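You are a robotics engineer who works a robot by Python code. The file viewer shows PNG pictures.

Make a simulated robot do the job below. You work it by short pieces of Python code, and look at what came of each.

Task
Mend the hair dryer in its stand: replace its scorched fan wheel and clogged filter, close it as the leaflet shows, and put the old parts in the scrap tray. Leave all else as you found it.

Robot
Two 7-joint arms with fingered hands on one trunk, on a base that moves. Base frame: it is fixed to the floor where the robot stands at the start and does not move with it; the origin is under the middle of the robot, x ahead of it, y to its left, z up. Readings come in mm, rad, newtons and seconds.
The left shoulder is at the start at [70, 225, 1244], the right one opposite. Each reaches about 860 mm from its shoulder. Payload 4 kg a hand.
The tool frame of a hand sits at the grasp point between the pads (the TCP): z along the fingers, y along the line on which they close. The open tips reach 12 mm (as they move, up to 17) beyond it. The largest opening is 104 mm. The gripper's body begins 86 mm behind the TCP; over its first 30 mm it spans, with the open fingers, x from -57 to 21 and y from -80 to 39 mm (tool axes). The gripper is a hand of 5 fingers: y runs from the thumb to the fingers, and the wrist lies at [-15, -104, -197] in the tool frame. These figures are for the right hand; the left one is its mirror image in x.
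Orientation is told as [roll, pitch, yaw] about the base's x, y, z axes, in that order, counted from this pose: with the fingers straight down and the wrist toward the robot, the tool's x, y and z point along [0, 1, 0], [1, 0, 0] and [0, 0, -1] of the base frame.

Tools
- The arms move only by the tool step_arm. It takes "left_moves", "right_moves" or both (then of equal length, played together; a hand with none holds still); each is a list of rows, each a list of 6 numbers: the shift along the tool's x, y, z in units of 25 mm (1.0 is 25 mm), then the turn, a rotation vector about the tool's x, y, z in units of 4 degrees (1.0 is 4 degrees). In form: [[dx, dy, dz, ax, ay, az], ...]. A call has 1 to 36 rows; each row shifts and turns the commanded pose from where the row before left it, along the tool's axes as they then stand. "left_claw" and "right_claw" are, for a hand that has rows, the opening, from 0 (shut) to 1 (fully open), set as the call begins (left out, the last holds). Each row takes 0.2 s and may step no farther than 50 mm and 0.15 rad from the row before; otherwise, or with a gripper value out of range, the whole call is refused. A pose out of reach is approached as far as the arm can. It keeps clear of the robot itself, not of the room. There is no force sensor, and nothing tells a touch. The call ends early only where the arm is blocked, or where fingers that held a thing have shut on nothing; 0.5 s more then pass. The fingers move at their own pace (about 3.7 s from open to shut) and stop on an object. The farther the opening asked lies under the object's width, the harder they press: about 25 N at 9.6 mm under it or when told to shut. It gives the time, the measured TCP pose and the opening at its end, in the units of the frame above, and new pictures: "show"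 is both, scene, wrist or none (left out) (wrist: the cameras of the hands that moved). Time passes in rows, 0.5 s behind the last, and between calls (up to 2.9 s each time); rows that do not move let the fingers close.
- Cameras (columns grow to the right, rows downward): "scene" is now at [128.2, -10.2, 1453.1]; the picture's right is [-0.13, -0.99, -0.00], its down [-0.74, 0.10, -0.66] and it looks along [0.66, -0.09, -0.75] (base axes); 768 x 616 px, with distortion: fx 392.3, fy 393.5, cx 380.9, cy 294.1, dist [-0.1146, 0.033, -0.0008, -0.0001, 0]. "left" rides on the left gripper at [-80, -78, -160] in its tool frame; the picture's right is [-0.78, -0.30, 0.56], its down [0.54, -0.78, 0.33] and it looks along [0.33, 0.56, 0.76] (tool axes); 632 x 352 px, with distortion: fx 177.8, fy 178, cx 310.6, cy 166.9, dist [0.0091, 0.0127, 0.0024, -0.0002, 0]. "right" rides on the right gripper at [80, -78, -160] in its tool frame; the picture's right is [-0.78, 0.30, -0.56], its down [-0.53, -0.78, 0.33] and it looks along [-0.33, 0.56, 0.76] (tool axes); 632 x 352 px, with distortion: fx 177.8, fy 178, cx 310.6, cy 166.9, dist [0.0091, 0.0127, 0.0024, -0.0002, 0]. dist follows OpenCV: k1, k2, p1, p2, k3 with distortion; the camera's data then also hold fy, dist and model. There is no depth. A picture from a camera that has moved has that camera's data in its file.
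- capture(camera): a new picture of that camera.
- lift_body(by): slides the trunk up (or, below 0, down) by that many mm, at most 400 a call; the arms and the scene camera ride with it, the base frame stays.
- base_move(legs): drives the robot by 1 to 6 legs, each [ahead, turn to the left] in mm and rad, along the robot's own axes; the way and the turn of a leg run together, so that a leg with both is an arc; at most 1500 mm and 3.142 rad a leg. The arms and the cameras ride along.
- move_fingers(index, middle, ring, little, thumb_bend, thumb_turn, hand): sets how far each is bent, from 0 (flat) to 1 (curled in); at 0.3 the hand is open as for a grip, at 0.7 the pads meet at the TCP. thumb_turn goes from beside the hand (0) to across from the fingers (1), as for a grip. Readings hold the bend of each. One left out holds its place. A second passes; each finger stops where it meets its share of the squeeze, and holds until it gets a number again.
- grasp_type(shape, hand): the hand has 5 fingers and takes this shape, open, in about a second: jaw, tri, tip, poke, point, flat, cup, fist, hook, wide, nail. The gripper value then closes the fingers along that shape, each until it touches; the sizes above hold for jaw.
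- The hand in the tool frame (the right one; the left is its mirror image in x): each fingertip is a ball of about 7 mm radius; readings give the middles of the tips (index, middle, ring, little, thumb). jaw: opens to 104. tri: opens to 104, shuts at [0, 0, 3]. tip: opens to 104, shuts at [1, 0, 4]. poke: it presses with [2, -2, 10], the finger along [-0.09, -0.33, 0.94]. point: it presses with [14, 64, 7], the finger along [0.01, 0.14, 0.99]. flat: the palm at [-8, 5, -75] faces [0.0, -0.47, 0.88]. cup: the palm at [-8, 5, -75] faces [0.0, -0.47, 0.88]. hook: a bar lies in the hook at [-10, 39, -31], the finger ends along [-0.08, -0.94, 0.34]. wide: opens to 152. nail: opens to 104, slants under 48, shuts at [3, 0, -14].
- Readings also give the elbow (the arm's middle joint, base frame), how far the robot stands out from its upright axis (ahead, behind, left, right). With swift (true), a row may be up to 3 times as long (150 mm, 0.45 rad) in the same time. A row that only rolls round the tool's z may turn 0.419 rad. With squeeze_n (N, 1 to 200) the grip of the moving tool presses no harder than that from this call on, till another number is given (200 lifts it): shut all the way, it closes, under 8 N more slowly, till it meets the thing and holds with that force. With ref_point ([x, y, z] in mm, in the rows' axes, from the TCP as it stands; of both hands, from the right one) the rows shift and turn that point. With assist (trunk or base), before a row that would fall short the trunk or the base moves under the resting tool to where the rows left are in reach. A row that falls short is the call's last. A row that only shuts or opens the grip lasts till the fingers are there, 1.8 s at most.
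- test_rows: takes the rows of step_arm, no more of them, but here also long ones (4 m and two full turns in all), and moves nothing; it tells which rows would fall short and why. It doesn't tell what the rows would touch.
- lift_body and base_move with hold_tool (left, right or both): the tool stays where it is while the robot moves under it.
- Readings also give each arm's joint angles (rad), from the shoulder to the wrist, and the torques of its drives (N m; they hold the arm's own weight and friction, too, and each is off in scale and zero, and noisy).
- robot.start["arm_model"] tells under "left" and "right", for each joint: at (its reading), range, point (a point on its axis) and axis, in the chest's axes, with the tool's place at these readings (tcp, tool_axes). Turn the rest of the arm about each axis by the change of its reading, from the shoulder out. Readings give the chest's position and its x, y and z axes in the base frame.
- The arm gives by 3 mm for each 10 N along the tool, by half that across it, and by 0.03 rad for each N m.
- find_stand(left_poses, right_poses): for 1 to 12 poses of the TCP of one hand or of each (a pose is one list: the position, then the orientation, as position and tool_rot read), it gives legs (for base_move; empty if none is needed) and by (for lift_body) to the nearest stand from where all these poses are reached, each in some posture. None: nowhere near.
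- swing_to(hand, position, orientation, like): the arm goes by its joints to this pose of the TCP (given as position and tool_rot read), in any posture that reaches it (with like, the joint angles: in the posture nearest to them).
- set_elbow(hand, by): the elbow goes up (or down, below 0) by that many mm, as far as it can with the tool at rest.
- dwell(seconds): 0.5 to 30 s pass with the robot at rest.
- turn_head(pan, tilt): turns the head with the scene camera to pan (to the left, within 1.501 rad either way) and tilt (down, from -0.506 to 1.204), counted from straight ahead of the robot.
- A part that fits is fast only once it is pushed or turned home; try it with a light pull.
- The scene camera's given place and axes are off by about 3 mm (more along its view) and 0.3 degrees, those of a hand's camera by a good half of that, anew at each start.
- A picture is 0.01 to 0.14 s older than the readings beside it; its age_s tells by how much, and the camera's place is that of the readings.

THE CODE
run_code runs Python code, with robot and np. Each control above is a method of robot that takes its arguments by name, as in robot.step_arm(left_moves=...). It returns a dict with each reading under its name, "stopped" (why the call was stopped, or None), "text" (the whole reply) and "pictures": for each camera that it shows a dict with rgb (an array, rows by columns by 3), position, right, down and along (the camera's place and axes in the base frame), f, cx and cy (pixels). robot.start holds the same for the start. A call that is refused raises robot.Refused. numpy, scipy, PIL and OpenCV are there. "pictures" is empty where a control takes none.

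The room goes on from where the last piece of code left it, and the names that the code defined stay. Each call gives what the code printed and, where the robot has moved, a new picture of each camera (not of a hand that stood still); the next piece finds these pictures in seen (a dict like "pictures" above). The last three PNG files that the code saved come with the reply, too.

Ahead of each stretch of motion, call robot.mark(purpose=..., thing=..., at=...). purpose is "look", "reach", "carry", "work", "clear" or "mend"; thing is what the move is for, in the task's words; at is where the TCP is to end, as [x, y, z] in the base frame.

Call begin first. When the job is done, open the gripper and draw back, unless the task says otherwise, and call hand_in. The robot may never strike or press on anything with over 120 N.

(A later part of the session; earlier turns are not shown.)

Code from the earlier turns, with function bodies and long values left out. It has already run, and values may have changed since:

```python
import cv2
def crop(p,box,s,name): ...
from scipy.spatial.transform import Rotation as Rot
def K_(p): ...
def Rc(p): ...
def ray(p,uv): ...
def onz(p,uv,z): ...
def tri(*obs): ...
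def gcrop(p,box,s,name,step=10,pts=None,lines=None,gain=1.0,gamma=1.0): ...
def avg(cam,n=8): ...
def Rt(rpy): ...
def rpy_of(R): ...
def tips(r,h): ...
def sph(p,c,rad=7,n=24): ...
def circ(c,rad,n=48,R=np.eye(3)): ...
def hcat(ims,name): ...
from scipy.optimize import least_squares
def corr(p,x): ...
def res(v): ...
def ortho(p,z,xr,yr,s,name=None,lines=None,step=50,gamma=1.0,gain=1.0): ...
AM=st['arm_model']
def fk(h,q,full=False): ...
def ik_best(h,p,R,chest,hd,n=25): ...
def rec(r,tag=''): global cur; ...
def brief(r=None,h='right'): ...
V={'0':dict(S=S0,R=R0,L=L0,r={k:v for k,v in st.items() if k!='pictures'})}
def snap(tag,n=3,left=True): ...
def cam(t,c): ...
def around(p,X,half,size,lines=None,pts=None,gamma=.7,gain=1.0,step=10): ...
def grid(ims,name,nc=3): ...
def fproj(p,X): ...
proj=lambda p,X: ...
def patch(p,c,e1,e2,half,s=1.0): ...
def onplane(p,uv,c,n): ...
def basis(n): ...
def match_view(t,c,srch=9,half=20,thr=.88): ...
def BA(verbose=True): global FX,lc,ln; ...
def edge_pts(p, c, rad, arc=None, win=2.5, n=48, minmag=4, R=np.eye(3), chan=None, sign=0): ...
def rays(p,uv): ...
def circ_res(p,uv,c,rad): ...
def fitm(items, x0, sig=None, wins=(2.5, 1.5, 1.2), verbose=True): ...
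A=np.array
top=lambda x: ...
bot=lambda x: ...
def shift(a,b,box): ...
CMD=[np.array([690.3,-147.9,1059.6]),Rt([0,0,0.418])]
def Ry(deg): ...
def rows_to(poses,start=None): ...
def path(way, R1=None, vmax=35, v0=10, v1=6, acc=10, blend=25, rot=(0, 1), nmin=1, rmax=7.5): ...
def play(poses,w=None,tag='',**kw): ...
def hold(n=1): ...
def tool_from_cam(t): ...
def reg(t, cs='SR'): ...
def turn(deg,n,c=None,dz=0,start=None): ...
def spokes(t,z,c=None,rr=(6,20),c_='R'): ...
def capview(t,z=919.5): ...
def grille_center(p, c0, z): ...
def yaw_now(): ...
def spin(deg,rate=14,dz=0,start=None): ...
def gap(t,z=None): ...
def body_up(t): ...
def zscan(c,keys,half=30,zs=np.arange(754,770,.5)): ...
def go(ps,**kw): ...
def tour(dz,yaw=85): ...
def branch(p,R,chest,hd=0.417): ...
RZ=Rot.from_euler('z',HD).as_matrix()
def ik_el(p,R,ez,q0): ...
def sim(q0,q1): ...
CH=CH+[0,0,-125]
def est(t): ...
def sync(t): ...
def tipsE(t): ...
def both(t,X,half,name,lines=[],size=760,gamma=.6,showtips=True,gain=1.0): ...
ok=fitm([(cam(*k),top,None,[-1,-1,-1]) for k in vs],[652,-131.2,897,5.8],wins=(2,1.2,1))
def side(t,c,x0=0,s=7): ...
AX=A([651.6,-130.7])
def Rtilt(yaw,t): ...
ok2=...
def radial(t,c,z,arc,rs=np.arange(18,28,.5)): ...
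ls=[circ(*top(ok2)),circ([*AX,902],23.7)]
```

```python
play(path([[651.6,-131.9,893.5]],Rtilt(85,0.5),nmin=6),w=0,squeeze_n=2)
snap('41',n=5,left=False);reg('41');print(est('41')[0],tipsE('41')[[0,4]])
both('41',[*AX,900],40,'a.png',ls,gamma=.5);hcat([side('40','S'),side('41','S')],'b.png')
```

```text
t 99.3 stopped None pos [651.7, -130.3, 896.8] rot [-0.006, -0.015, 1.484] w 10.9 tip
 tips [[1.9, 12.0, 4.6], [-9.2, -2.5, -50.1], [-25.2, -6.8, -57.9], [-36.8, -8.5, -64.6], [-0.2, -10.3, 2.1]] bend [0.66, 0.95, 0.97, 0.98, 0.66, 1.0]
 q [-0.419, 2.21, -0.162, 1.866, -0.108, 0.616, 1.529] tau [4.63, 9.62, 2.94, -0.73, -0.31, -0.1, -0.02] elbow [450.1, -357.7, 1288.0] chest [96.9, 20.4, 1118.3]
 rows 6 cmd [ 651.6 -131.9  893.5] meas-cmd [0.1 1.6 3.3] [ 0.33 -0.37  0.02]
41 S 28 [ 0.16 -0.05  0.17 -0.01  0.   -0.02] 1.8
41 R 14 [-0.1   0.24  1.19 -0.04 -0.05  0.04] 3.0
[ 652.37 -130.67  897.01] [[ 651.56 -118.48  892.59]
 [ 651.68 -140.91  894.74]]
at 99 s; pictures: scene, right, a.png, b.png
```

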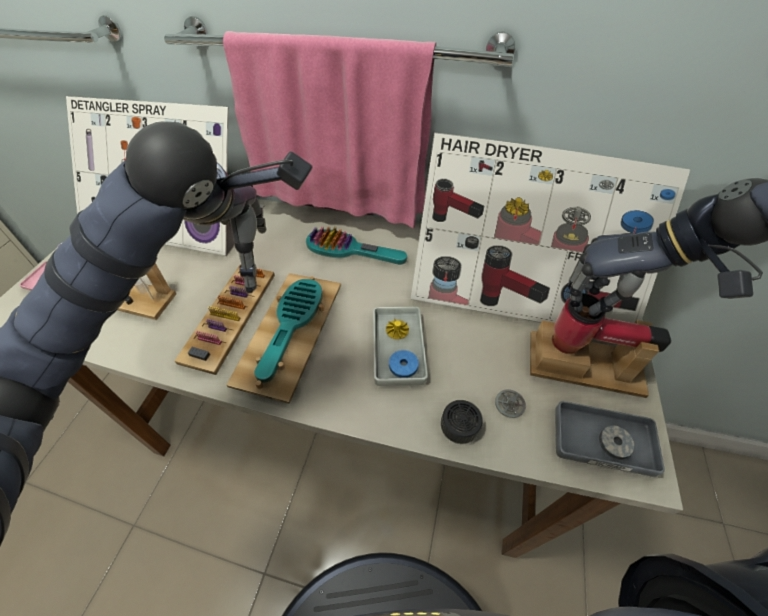

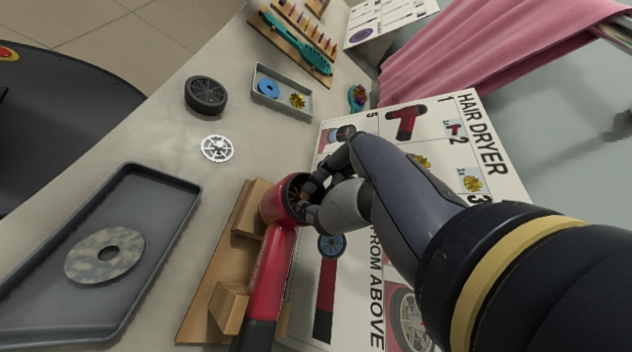

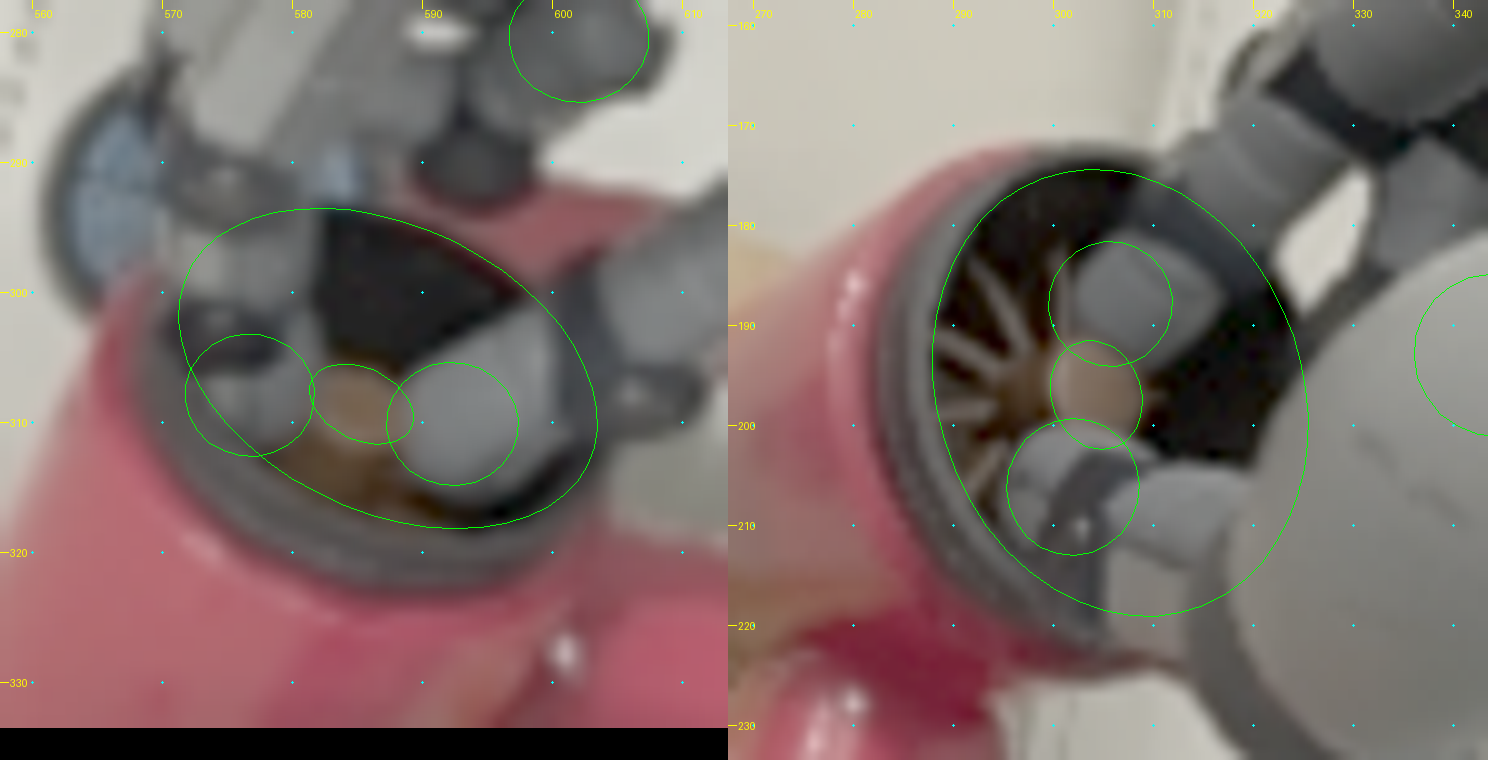

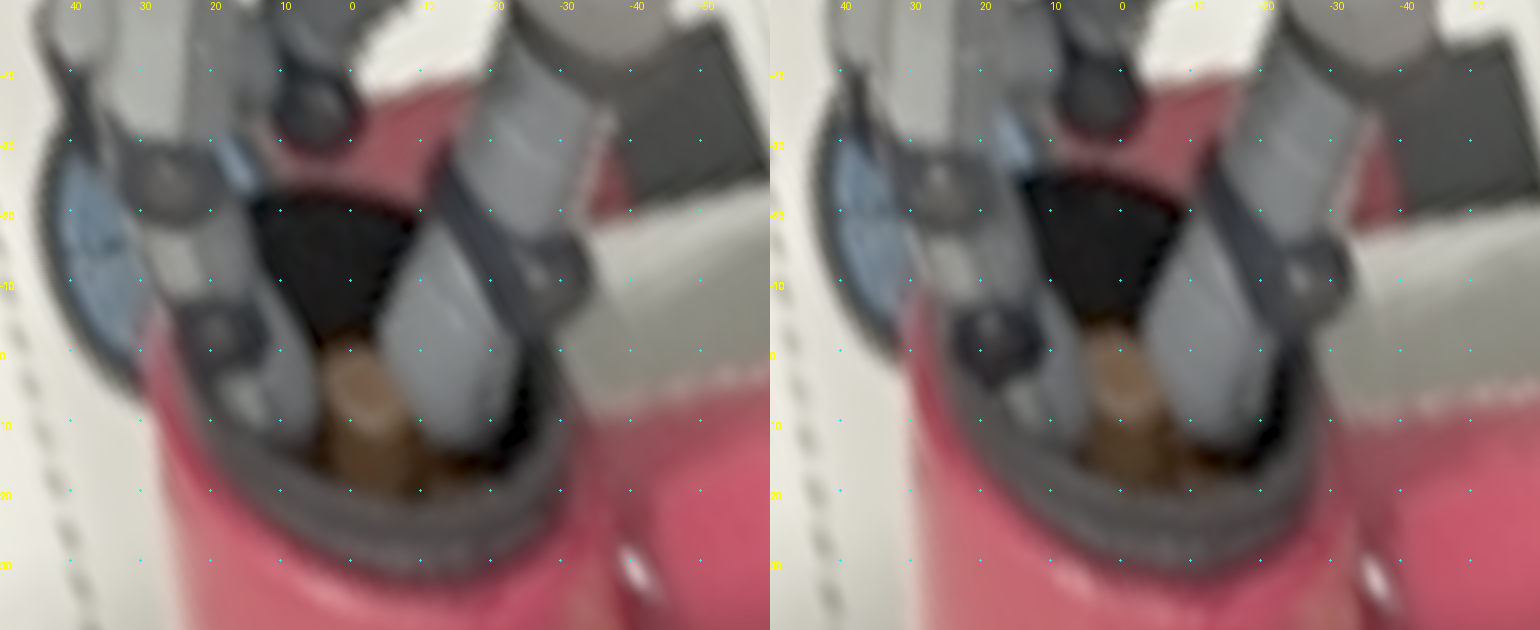

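```python
robot.mark(purpose='work',thing='scorched fan wheel',at=[652,-131,901])
play(hold(3),w=0,squeeze_n=22)
snap('42',n=4,left=False);reg('42');print(est('42')[0],tipsE('42')[[0,4]])
play(path([[651.9,-131.0,899.5]],vmax=1.3,v0=1.3,v1=1,acc=1))
snap('43',n=4,left=False);reg('43');print(est('43')[0],tipsE('43')[[0,4]])
both('42',[*AX,900],40,'a.png',ls,gamma=.5);both('43',[*AX,900],40,'b.png',ls,gamma=.5);hcat([side('42','S'),side('43','S')],'c.png')
```

```text
t 100.4 stopped None pos [651.7, -130.1, 896.1] rot [-0.006, -0.013, 1.484] w 7.7 tip
 tips [[2.1, 10.3, 4.0], [-9.2, -3.0, -57.6], [-25.6, -5.9, -63.9], [-36.2, -5.5, -68.8], [-1.3, -10.3, 2.0]] bend [0.68, 0.99, 1.0, 1.0, 0.67, 1.0]
 q [-0.421, 2.211, -0.162, 1.866, -0.108, 0.614, 1.529] tau [5.77, 9.93, 2.92, -0.98, -0.06, 0.12, -0.01] elbow [450.1, -357.7, 1288.0] chest [97.0, 20.4, 1118.3]
 rows 3 cmd [ 651.6 -131.9  893.5] meas-cmd [0.1 1.8 2.6] [ 0.21 -0.36  0.02]
42 S 28 [ 0.14 -0.02  0.13 -0.01  0.   -0.02] 1.9
42 R 14 [-0.02  0.19  1.2  -0.07 -0.08 -0.01] 3.5
[ 652.44 -130.64  896.34] [[ 651.27 -120.14  892.47]
 [ 652.84 -140.98  894.21]]
t 101.7 stopped None pos [651.2, -130.5, 897.9] rot [0.0, -0.01, 1.483] w 7.4 tip
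 tips [[2.1, 10.3, 4.0], [-8.8, -1.9, -59.0], [-24.4, -4.6, -64.3], [-37.8, -6.1, -70.0], [-0.4, -9.6, 2.5]] bend [0.68, 1.0, 1.0, 1.0, 0.67, 1.0]
 q [-0.415, 2.218, -0.166, 1.868, -0.106, 0.62, 1.536] tau [10.5, 10.93, 5.77, -2.22, 0.57, -0.01, 0.06] elbow [446.7, -360.3, 1293.5] chest [97.5, 21.2, 1119.5]
 rows 5 cmd [ 651.9 -131.   899.5] meas-cmd [-0.7  0.5 -1.6] [ 0.07 -0.01 -0.03]
43 S 28 [ 0.14 -0.05  0.14 -0.01  0.   -0.02] 2.2
43 R 14 [-0.62  0.34  0.06 -0.04 -0.07  0.01] 1.9
[ 652.38 -130.92  897.83] [[ 651.2  -120.43  893.93]
 [ 651.94 -140.49  895.23]]
at 102 s; pictures: scene, right, a.png, b.png, c.png
```

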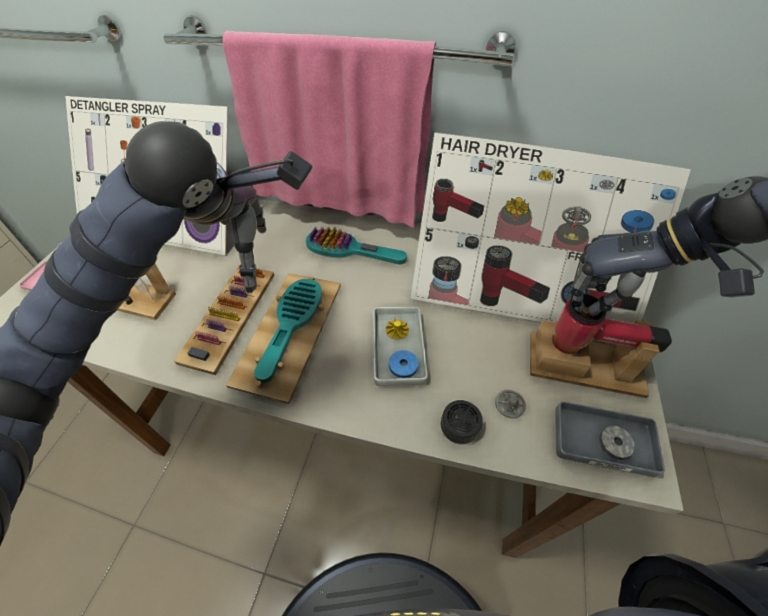

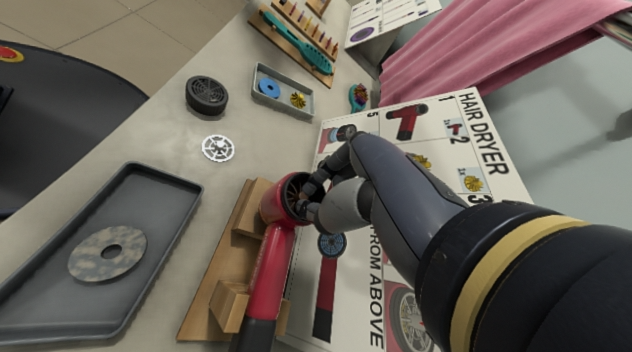

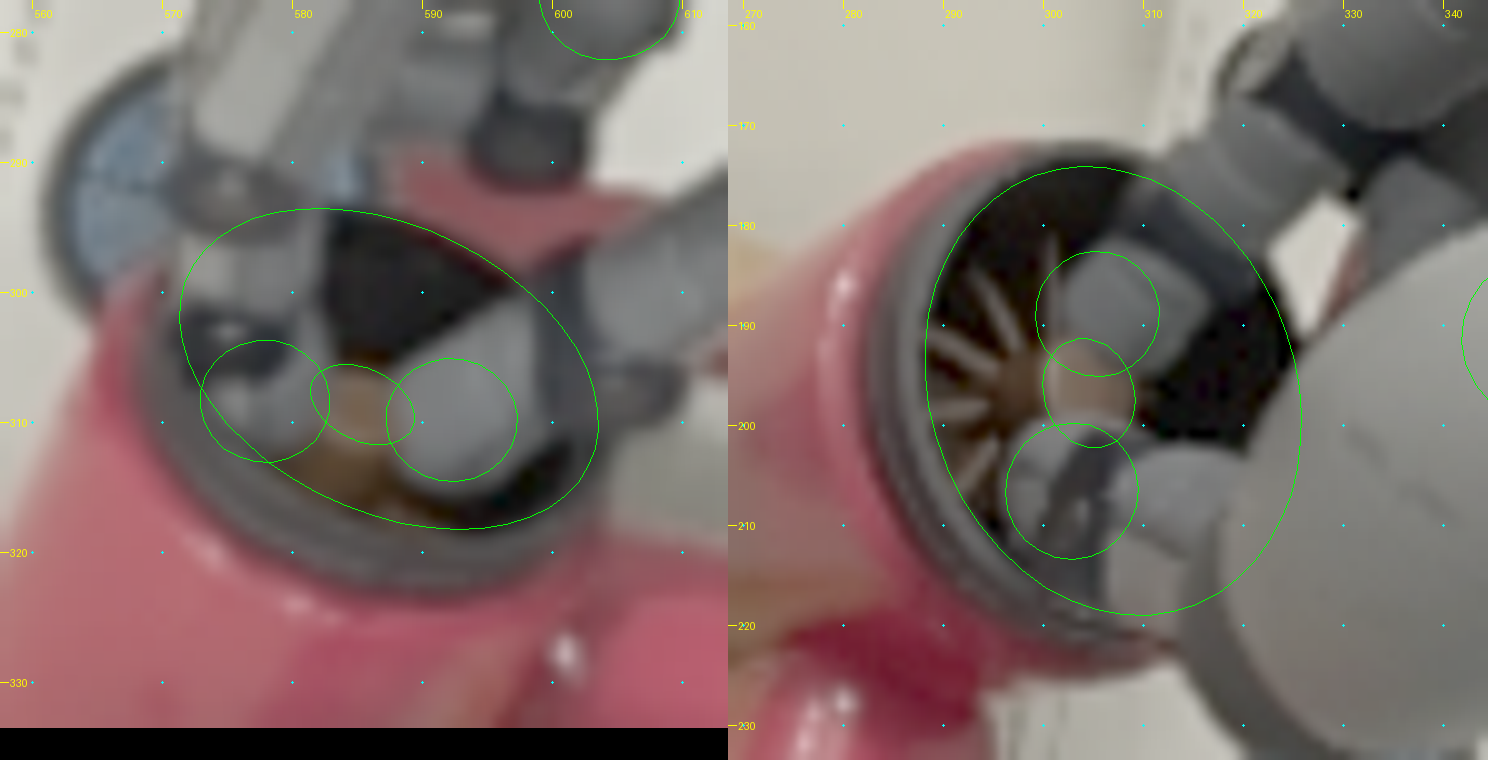

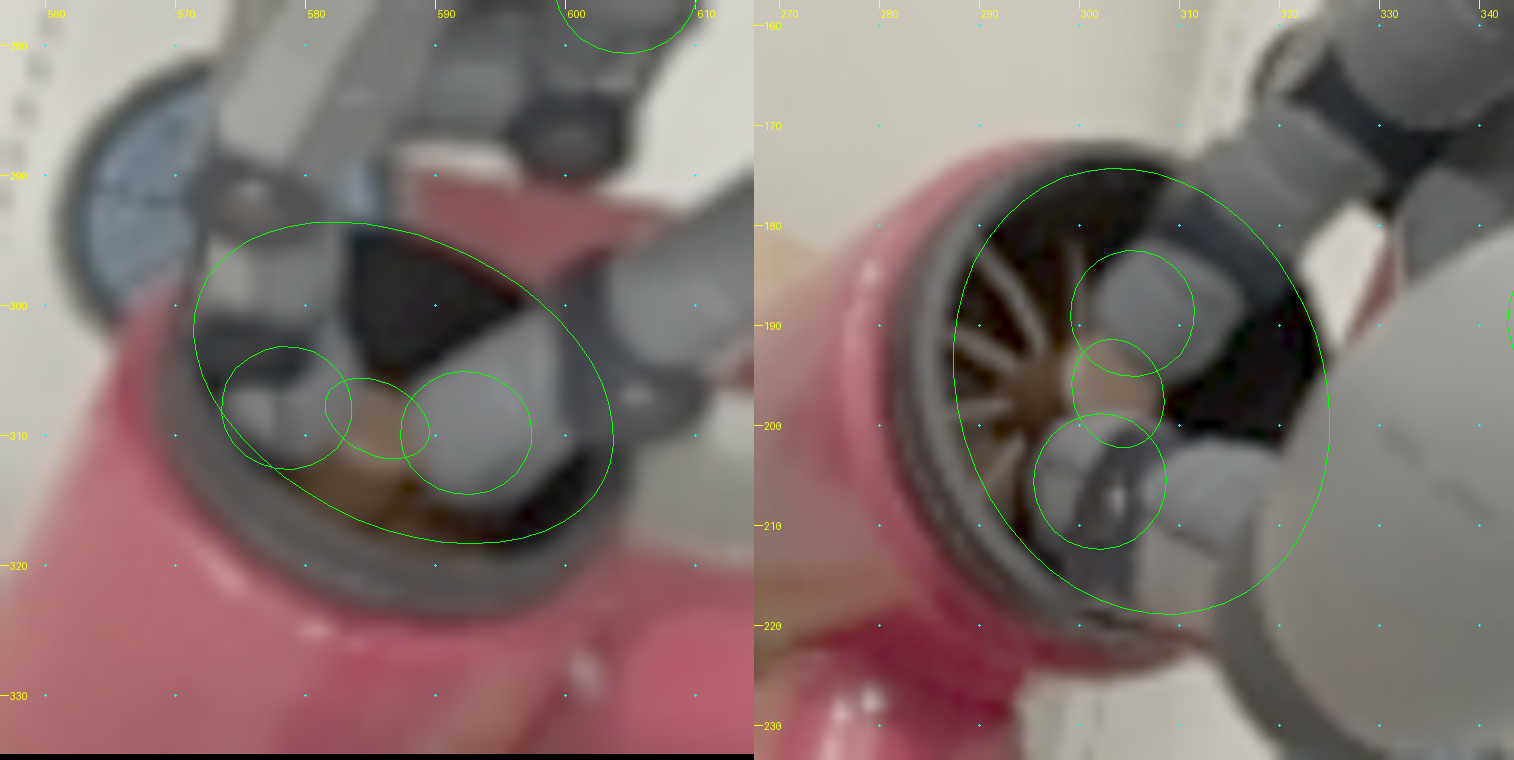

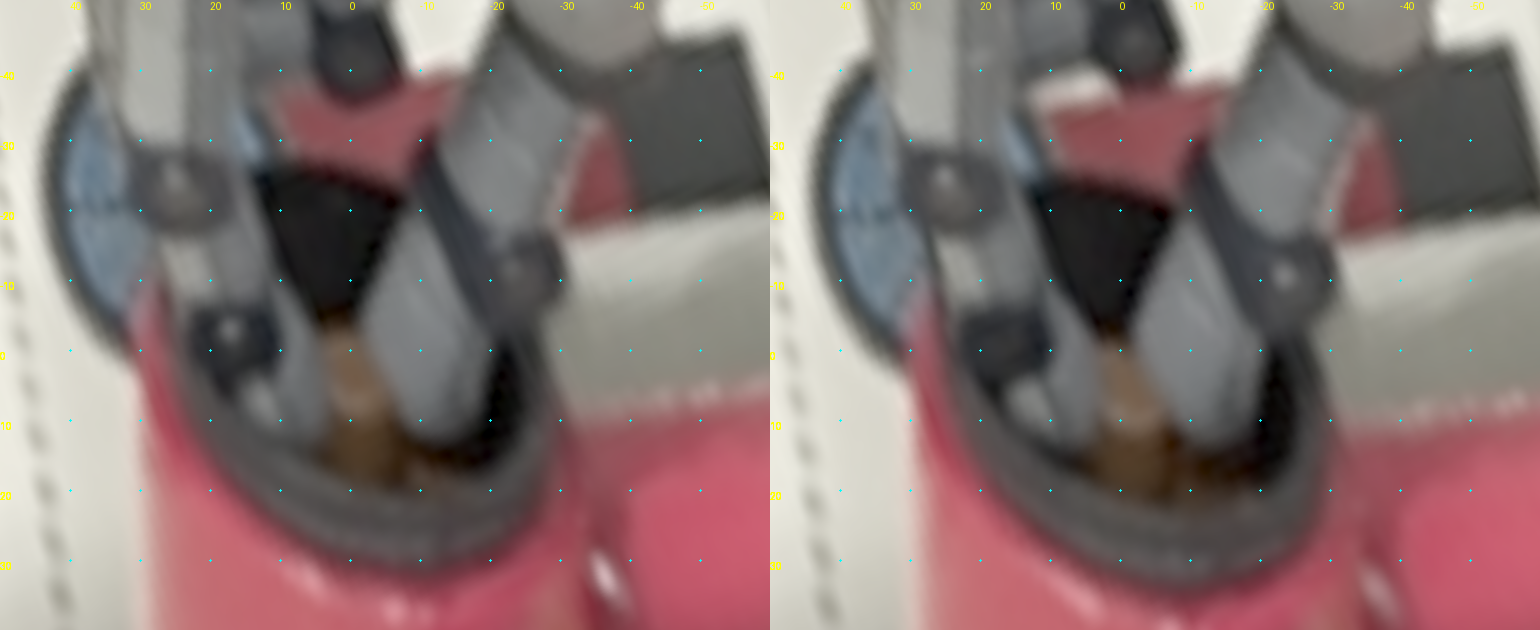

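```python
for t in ('33','37','38','40','41','42','43'):
    print(t,'barrel',shift(V['39']['S'],V[t]['S'],(550,325,590,350)),'handle',shift(V['39']['S'],V[t]['S'],(604,330,640,348)),'end',shift(V['39']['S'],V[t]['S'],(645,324,674,342)),'stand',shift(V['39']['S'],V[t]['S'],(526,357,600,388)),'tau',V[t]['r']['right_joint torques'],est(t)[0][2]-V[t]['r']['cmd'][0][2])
for t in ('33','38','39','41','43'): 
    print(t,spokes(t,884,c=A([651.5,-130.5]),rr=(10,16)).keys())
grid([ortho(cam(t,'R'),884,(AX[0]-35,AX[0]+35),(AX[1]-35,AX[1]+35),7,lines=[circ([*AX,0],20.5),circ([*AX,0],6)],step=100,gain=2.5,gamma=.7) for t in ('33','38','39','41','42','43')],'a.png')
print({k:cur[k] for k in cur if k.startswith('left')})
```

```text
33 barrel (0.995, array([-0.2 , -0.24])) handle (0.971, array([ 0.27, -0.14])) end (0.996, array([0.13, 0.15])) stand (0.998, array([-0.05, -0.08])) tau [7.79, 11.08, 5.14, -2.47, 0.47, -0.17, 0.02] 0.24718616913264668
37 barrel (0.992, array([-0.24, -0.24])) handle (0.957, array([ 0.23, -0.22])) end (0.995, array([-0.35, -0.23])) stand (0.997, array([-0.01, -0.12])) tau [6.45, 10.08, 3.91, -1.29, 0.1, 0.08, 0.01] 2.632660050798222
38 barrel (0.998, array([-0.07, -0.01])) handle (0.994, array([-0.06, -0.05])) end (0.996, array([0.01, 0.04])) stand (0.999, array([-0.06, -0.04])) tau [8.86, 10.81, 4.62, -2.38, 0.25, -0.09, 0.02] -0.19449642598010541
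40 barrel (0.997, array([-0.1, -0.1])) handle (0.99, array([-0.07, -0.09])) end (0.998, array([-0.32, -0.13])) stand (0.997, array([-0.08, -0.14])) tau [4.88, 10.49, 3.15, -1.29, -0.18, -0.26, -0.1] 3.9641149270069036
41 barrel (0.996, array([-0.19, -0.11])) handle (0.988, array([-0.09, -0.11])) end (0.996, array([-0.36, -0.25])) stand (0.996, array([-0.07, -0.13])) tau [4.63, 9.62, 2.94, -0.73, -0.31, -0.1, -0.02] 3.5071950513463435
42 barrel (0.996, array([-0.07, -0.04])) handle (0.994, array([-0.3 , -0.03])) end (0.997, array([-0.25, -0.11])) stand (0.998, array([-0.01, -0.12])) tau [5.77, 9.93, 2.92, -0.98, -0.06, 0.12, -0.01] 2.8383040869199476
43 barrel (0.993, array([0.12, 0.23])) handle (0.952, array([-0.31,  0.25])) end (0.996, array([0.28, 0.04])) stand (0.999, array([0.01, 0.02])) tau [10.5, 10.93, 5.77, -2.22, 0.57, -0.01, 0.06] -1.670623178601204
33 dict_keys([6, 8, 10, 12, 16])
38 dict_keys([6, 8, 10, 12, 16])
39 dict_keys([6, 8, 10, 12, 16])
41 dict_keys([6, 8, 10, 12, 16])
43 dict_keys([6, 8, 10, 12, 16])
{'left_position': [557.0, 344.1, 966.6], 'left_tool_rot': [0.0, 0.003, 0.418], 'left_width': 103.6, 'left_shape': 'jaw', 'left_bend': [0.3, 0.3, 0.3, 0.3, 0.3, 0.97], 'left_fingertips': [[-5.8, 57.4, 2.6], [10.9, 59.3, 3.7], [27.8, 59.7, -0.7], [43.1, 57.4, -19.4], [0.2, -58.4, 2.2]], 'left_joint angles': [1.058, 0.438, -0.778, 1.951, 0.63, -1.895, 0.911], 'left_joint torques': [14.03, -1.33, 5.83, 1.16, -0.64, 0.55, 0.05], 'left_elbow': [267.3, 479.7, 983.3]}
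at 102 s; pictures: a.png
```

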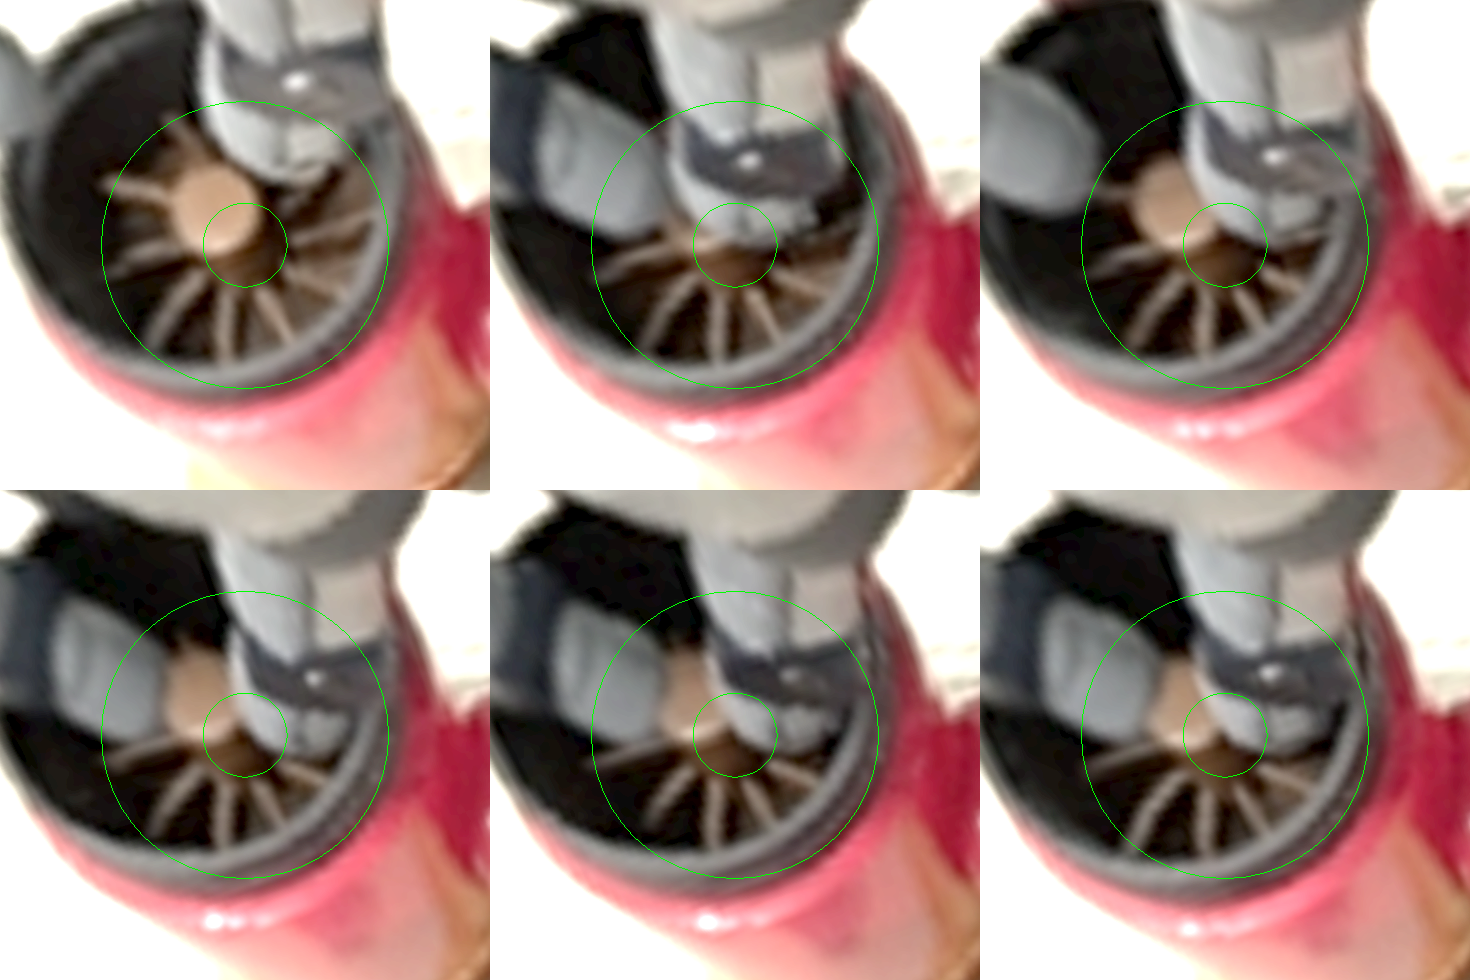

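```python
play(path([[651.9,-131.0,902.5]],vmax=1.6,v0=1.6,v1=1.6,acc=1))
snap('44',n=4,left=False);reg('44');print(est('44')[0],tipsE('44')[[0,4]])
t='44';print('barrel',shift(V['39']['S'],V[t]['S'],(550,325,590,350)),'stand',shift(V['39']['S'],V[t]['S'],(526,357,600,388)))
both('44',[*AX,900],40,'b.png',ls,gamma=.5);hcat([side('43','S'),side('44','S')],'c.png')
```

```text
t 102.3 stopped None pos [652.1, -130.3, 898.9] rot [0.0, -0.01, 1.483] w 7.4 tip
 tips [[2.1, 10.3, 4.0], [-8.8, -1.9, -59.0], [-24.4, -4.6, -64.3], [-37.8, -6.1, -70.0], [-0.4, -9.6, 2.5]] bend [0.68, 1.0, 1.0, 1.0, 0.67, 1.0]
 q [-0.412, 2.222, -0.166, 1.869, -0.106, 0.621, 1.538] tau [11.22, 11.38, 6.82, -2.89, 0.83, 0.09, 0.12] elbow [447.6, -359.7, 1289.8] chest [97.6, 20.9, 1119.5]
 rows 2 cmd [ 651.9 -131.   902.5] meas-cmd [ 0.2  0.7 -3.6] [ 0.07 -0.01 -0.03]
44 S 28 [ 0.15 -0.04  0.14 -0.01  0.   -0.02] 2.4
44 R 14 [ 0.46 -0.09  0.09 -0.    0.03 -0.01] 1.5
[ 652.7  -130.63  899.18] [[ 651.52 -120.15  895.28]
 [ 652.25 -140.21  896.58]]
barrel (0.991, array([-0.19, -0.04])) stand (0.998, array([-0.09,  0.  ]))
at 102 s; pictures: scene, b.png, c.png
```

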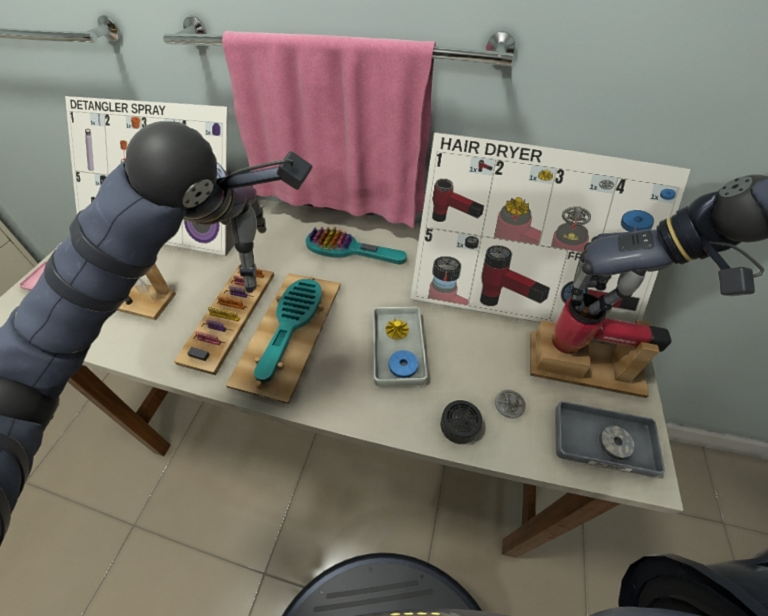

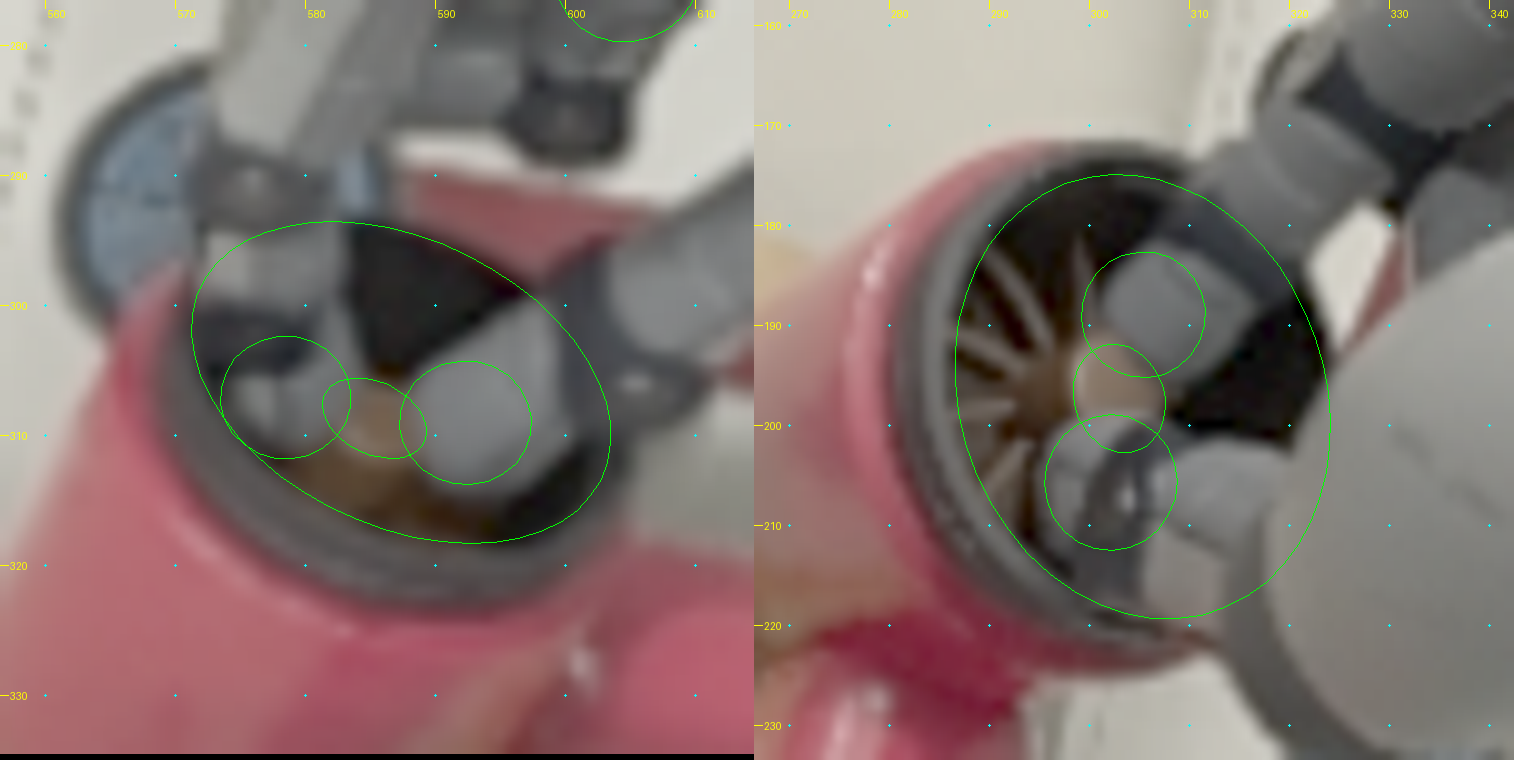

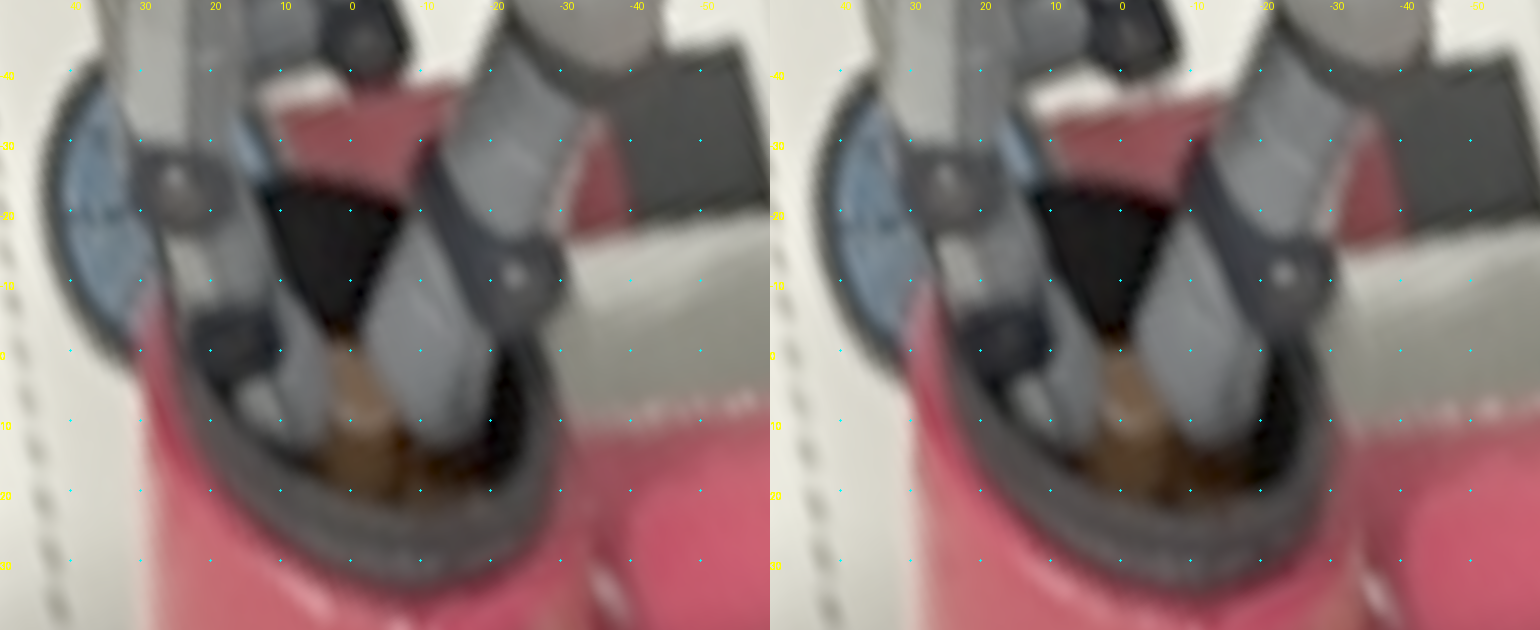

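```python
for t in ('39','41','42','43','44'):
    x=fitm([(cam(t,'S'),lambda x:(A([x[0],x[1],x[2]]),26.3),(-70,70),[1,-1,0]),(cam(t,'R'),lambda x:(A([x[0],x[1],x[2]]),26.3),(-80,20),[1,-1,0])],[*AX,894],sig=[.4,.4,5],verbose=False,wins=(2,1.5,1.2))
    print(t,x,shift(V['39']['S'],V[t]['S'],(574,318,600,328)))
def ikL(p,R,seeds=12,q0=None):
    pc=RZ.T@(A(p)-CH);Rcx=RZ.T@R;rg=A(AM['left']['range']);mid=rg.mean(1);hw=(rg[:,1]-rg[:,0])/2
    def f(q):
        a,b=fk('left',q);return np.r_[(a-pc),200*Rot.from_matrix(b@Rcx.T).as_rotvec(),2*((q-mid)/hw)**5]
    s=least_squares(f,cur['left_joint angles'] if q0 is None else q0,bounds=(rg[:,0],rg[:,1]),max_nfev=200);pts=fk('left',s.x,True)[2]@RZ.T+CH
    return round(np.linalg.norm(s.fun[:6]),1),s.x,pts[3].round(),pts[5].round()
def Rl(yaw,pitch,roll=0):
    # fingers' z pointing along azimuth yaw, pitch below horizontal; y horizontal (thumb to the robot's side)
    z=A([np.cos(np.radians(pitch))*np.cos(np.radians(yaw)),np.cos(np.radians(pitch))*np.sin(np.radians(yaw)),-np.sin(np.radians(pitch))]);y=A([-np.sin(np.radians(yaw)),np.cos(np.radians(yaw)),0])
    return np.c_[np.cross(y,z),y,z]@Rot.from_euler('z',roll,degrees=True).as_matrix()
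for yaw in (-90,-70,-50):
    for pitch in (0,20,35):
        print(yaw,pitch,Rl(yaw,pitch)[:,0],*ikL([*AX,868],Rl(yaw,pitch)))
gcrop(V['26']['R'],(330,60,560,300),4,'a.png',lines=None,gamma=.7)
p=cam('26','R')
gcrop(p,(330,60,560,300),4,'a.png',lines=[circ([*AX,z],r_) for z,r_ in ((892,29.5),(870,29.5),(845,29.5),(825,22),(807,22))],gamma=.7,step=20)
around(cam('44','S'),A([651,-160,850]),120,900,lines=[circ([*AX,z],r_) for z,r_ in ((892,29.5),(845,29.5),(807,22))],step=20).save('b.png')
```

```text
39 [ 651.62 -130.67  892.52] (1.0, array([0., 0.]))
41 [ 651.58 -130.44  892.23] (0.988, array([-0.48,  0.02]))
42 [ 651.54 -130.53  892.15] (0.984, array([-0.43,  0.04]))
43 [ 650.92 -130.68  891.79] (0.979, array([-0.15,  0.69]))
44 [ 650.57 -130.78  893.3 ] (0.988, array([-0.07,  0.19]))
-90 0 [ 0.  0. -1.] 0.0 [ 0.67 -0.25 -1.13  1.03  2.15 -0.27 -0.08] [296. 247. 877.] [547.  67. 853.]
-90 20 [-0.    0.34 -0.94] 0.0 [ 1.02 -0.16 -1.51  1.2   0.8  -0.22  1.58] [352. 300. 952.] [547.  60. 921.]
-90 35 [-0.    0.57 -0.82] 0.0 [ 1.14 -0.2  -1.53  1.24  0.76 -0.49  1.59] [370. 294. 985.] [547.  39. 969.]
-70 0 [ 0.  0. -1.] 0.0 [ 0.42 -0.29 -1.05  1.23 -0.47 -0.14  2.25] [239. 207. 839.] [486.  19. 853.]
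-70 20 [-0.12  0.32 -0.94] 0.0 [ 0.77 -0.21 -1.36  1.37 -0.11 -0.62  2.21] [311. 266. 892.] [488.  13. 921.]
-70 35 [-0.2   0.54 -0.82] 0.0 [ 1.   -0.25 -1.48  1.37  0.17 -0.87  2.12] [354. 269. 949.] [495.  -7. 969.]
-50 0 [ 0.  0. -1.] 0.1 [ 0.37 -0.37 -1.2   1.21 -1.2  -0.6   2.95] [230. 178. 840.] [445. -47. 853.]
-50 20 [-0.22  0.26 -0.94] 0.0 [ 0.67 -0.34 -1.4   1.34 -0.49 -1.    2.5 ] [296. 216. 881.] [449. -52. 921.]
-50 35 [-0.37  0.44 -0.82] 0.1 [ 0.9  -0.39 -1.49  1.33 -0.11 -1.23  2.37] [343. 217. 935.] [462. -67. 969.]
at 102 s; pictures: a.png, b.png
```

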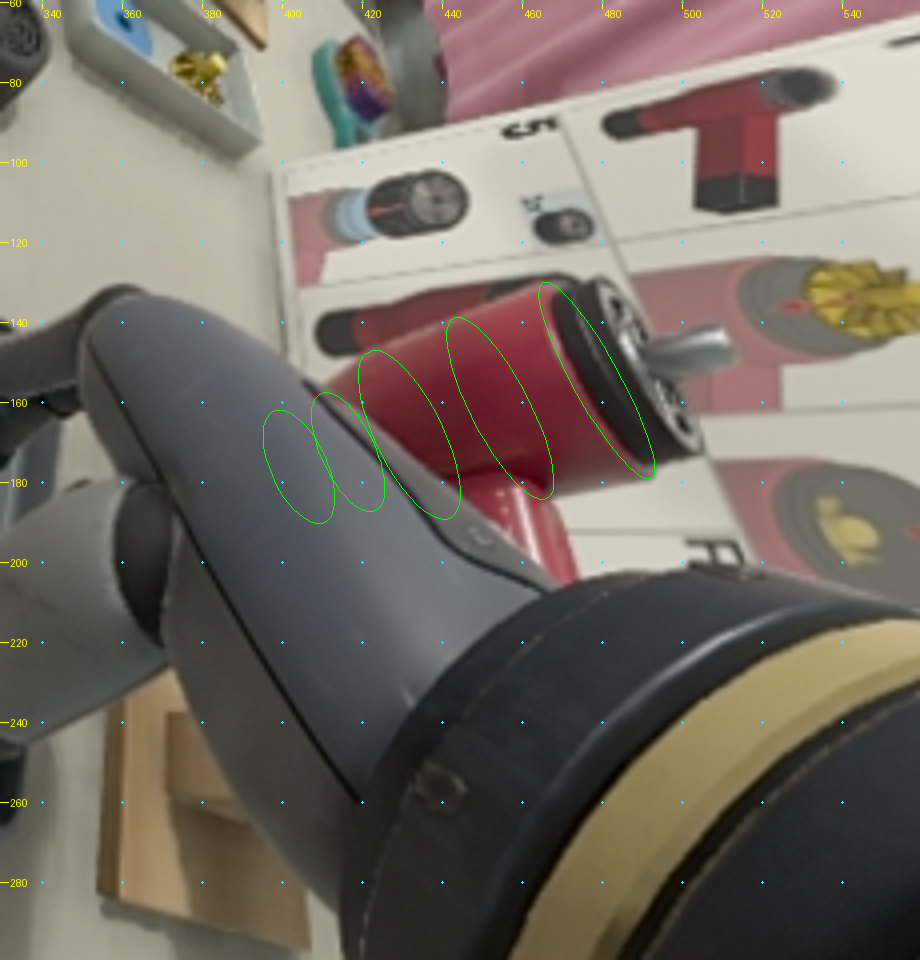

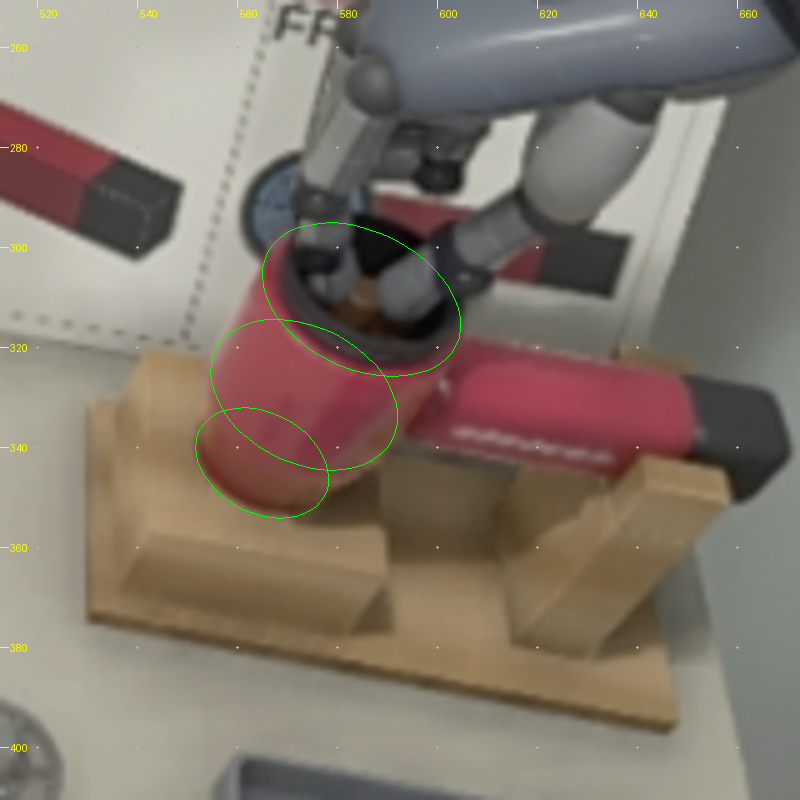

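```python
CMDL=[A([557.0,344.1,966.3]),Rt([0,0.002,0.418])]
def pathL(*a,**k):
    sv=list(CMD);CMD[:]=CMDL
    try: return path(*a,**k)
    finally: CMD[:]=sv
def rows2(pl,pr):
    n=max(len(pl),len(pr));pl=pl+[pl[-1]]*(n-len(pl));kw=dict(left_moves=rows_to(pl,CMDL))
    if pr: pr=pr+[pr[-1]]*(n-len(pr));kw['right_moves']=rows_to(pr)
    return kw
def play2(pl,pr,wl=None,wr=None,test=True,**kw):
    mv=rows2(pl,pr)
    if test:
        tx=robot.test_rows(**mv)['text'];assert tx.startswith('every'),tx
    if wl is not None: kw['left_claw']=wl/104
    if wr is not None: kw['right_claw']=wr/104
    r=rec(robot.step_arm(**mv,**kw));CMDL[:]=[A(pl[-1][0],float),pl[-1][1]]
    if pr: CMD[:]=[A(pr[-1][0],float),pr[-1][1]]
    cur['cmd']=(CMD[0].copy(),CMD[1].copy());brief();brief(h='left');print('R meas-cmd',A(cur['right_position'])-CMD[0],'L meas-cmd',A(cur['left_position'])-CMDL[0])
    if r['stopped']: print(r['text'])
    return r
RG=Rl(-76,10);LG=A([*AX,866])-3.5*RG[:,2]
pl=pathL([LG-150*RG[:,2]+[-15,0,10],LG-45*RG[:,2]],RG,blend=60,rot=(0,.85),vmax=40)
pr=path([[651.9,-131.0,896.8]],vmax=3)
print(len(pl),LG,robot.test_rows(**rows2(pl+[(LG,RG)],pr))['text'])
q=None
for a,b in pl[::2]+[(LG,RG)]:
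    o=ikL(a,b,q0=q);q=o[1];print(a.round(),*o,(a+b@[-80,-78,-160]).round())
```

```text
16 [ 650.77 -127.36  866.61] every row is in reach
left fingertips at the last pose, as now bent (base frame): [[708.0, -118.0, 872.0], [708.0, -116.0, 855.0], [708.0, -109.0, 839.0], [700.0, -89.0, 828.0], [594.0, -144.0, 866.0]]
right fingertips at the last pose, as now bent (base frame): [[651.0, -120.0, 893.0], [660.0, -133.0, 956.0], [676.0, -137.0, 962.0], [688.0, -139.0, 967.0], [651.0, -140.0, 895.0]]
[559. 332. 964.] 0.0 [ 1.74  0.68 -1.64  1.96  1.1  -1.32  1.37] [ 234.  538. 1162.] [ 453.  317. 1160.] [ 516.  238. 1130.]
[565. 286. 955.] 0.0 [ 1.61  0.67 -1.54  1.99  1.06 -1.24  1.47] [ 240.  538. 1130.] [ 447.  307. 1144.] [ 510.  223. 1131.]
[573. 219. 942.] 0.0 [ 1.41  0.61 -1.4   2.02  0.93 -1.16  1.59] [ 255.  526. 1076.] [ 444.  282. 1113.] [ 504.  196. 1123.]
[582. 152. 929.] 0.0 [ 1.09  0.49 -1.19  2.02  0.74 -1.1   1.62] [260. 492. 988.] [ 442.  254. 1070.] [ 499.  172. 1104.]
[591.  85. 916.] 0.0 [ 0.8   0.32 -1.04  1.97  0.56 -0.97  1.57] [249. 431. 903.] [ 444.  219. 1019.] [ 495.  146. 1075.]
[603.  19. 902.] 0.0 [ 0.69  0.2  -1.1   1.83  0.41 -0.7   1.67] [247. 386. 872.] [453. 173. 965.] [ 499.  112. 1038.]
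[623. -41. 886.] 0.0 [ 0.65  0.06 -1.17  1.62  0.25 -0.43  1.82] [257. 339. 859.] [474. 123. 914.] [513.  74. 999.]
[637. -77. 877.] 0.0 [ 0.65 -0.04 -1.21  1.47  0.13 -0.34  1.93] [270. 308. 861.] [488.  89. 896.] [527.  44. 983.]
[ 651. -127.  867.] 0.0 [ 0.67 -0.19 -1.26  1.29 -0.06 -0.3   2.11] [289. 264. 871.] [502.  38. 886.] [540.  -7. 973.]
at 102 s; pictures: scene
```

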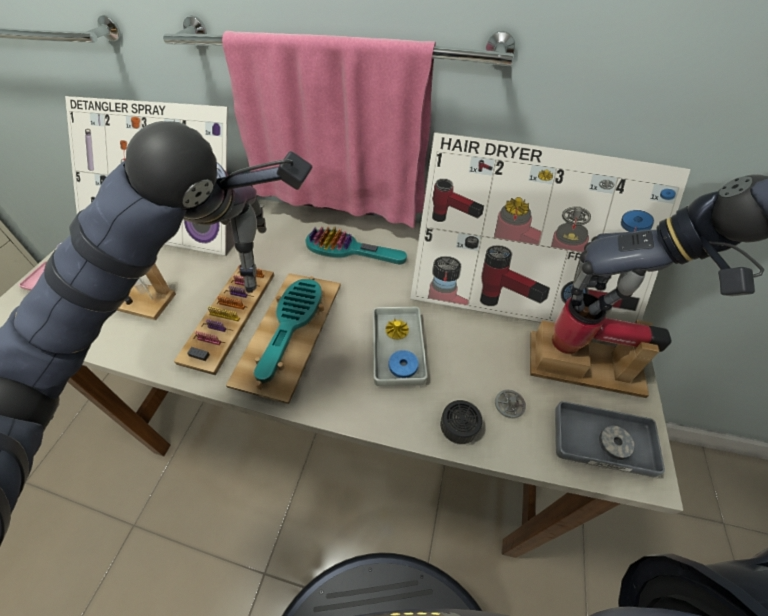

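```python
robot.mark(purpose='reach',thing='barrel of the hair dryer',at=[651,-127,867])
rec(robot.grasp_type(shape='tri',hand='left'))
play2(pl,pr,wl=78)
snap('45',n=3);reg('45','SRL');print(est('45')[0],tipsE('45')[[0,4]])
grid([around(cam('45',c),A([645,-105,875]),110,520,lines=[sph(cam('45',c),x) for x in tips(cur,'left')]+[circ([*AX,866],29.5)],step=20) for c in 'SRL'],'a.png')
both('45',[*AX,900],40,'b.png',ls,gamma=.5)
```

```text
t 106.9 stopped None pos [652.9, -130.3, 897.0] rot [-0.002, -0.01, 1.483] w 7.3 tip
 tips [[2.1, 10.3, 4.0], [-8.8, -1.9, -59.0], [-25.2, -4.0, -66.2], [-37.6, -5.7, -71.1], [-0.4, -9.6, 2.5]] bend [0.68, 1.0, 1.0, 1.0, 0.67, 1.0]
 q [-0.422, 2.217, -0.161, 1.868, -0.106, 0.616, 1.534] tau [7.54, 9.82, 3.69, -1.17, 0.14, 0.41, 0.06] elbow [448.6, -358.3, 1291.1] chest [97.2, 21.3, 1119.9]
t 106.9 stopped None pos [640.6, -85.0, 874.4] rot [-1.396, -0.001, 0.248] w 79.4 tri
 tips [[-9.3, 46.1, 4.3], [8.6, 45.9, 4.5], [24.4, -6.9, -54.7], [36.3, -8.5, -61.4], [-0.3, -47.3, 2.8]] bend [0.4, 0.4, 0.95, 0.96, 0.39, 0.99]
 q [0.548, -0.113, -1.089, 1.44, 0.291, -0.356, 1.613] tau [10.45, -6.46, 2.68, 5.3, -0.31, 0.88, 0.0] elbow [254.8, 276.2, 846.5] chest [97.2, 21.3, 1119.9]
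R meas-cmd [1.  0.7 0.2] L meas-cmd [ 0.55 -0.64 -0.02]
45 S 25 [ 0.1  -0.04  0.07 -0.01  0.   -0.02] 1.8
45 R 13 [ 0.48  0.12  0.81 -0.04 -0.    0.01] 2.3
45 L 12 [ 1.37 -0.47 -0.36  0.01  0.1   0.05] 5.5
[ 652.77 -130.45  897.02] [[ 651.6  -119.97  893.12]
 [ 652.32 -140.02  894.42]]
at 107 s; pictures: scene, left, a.png, b.png
```

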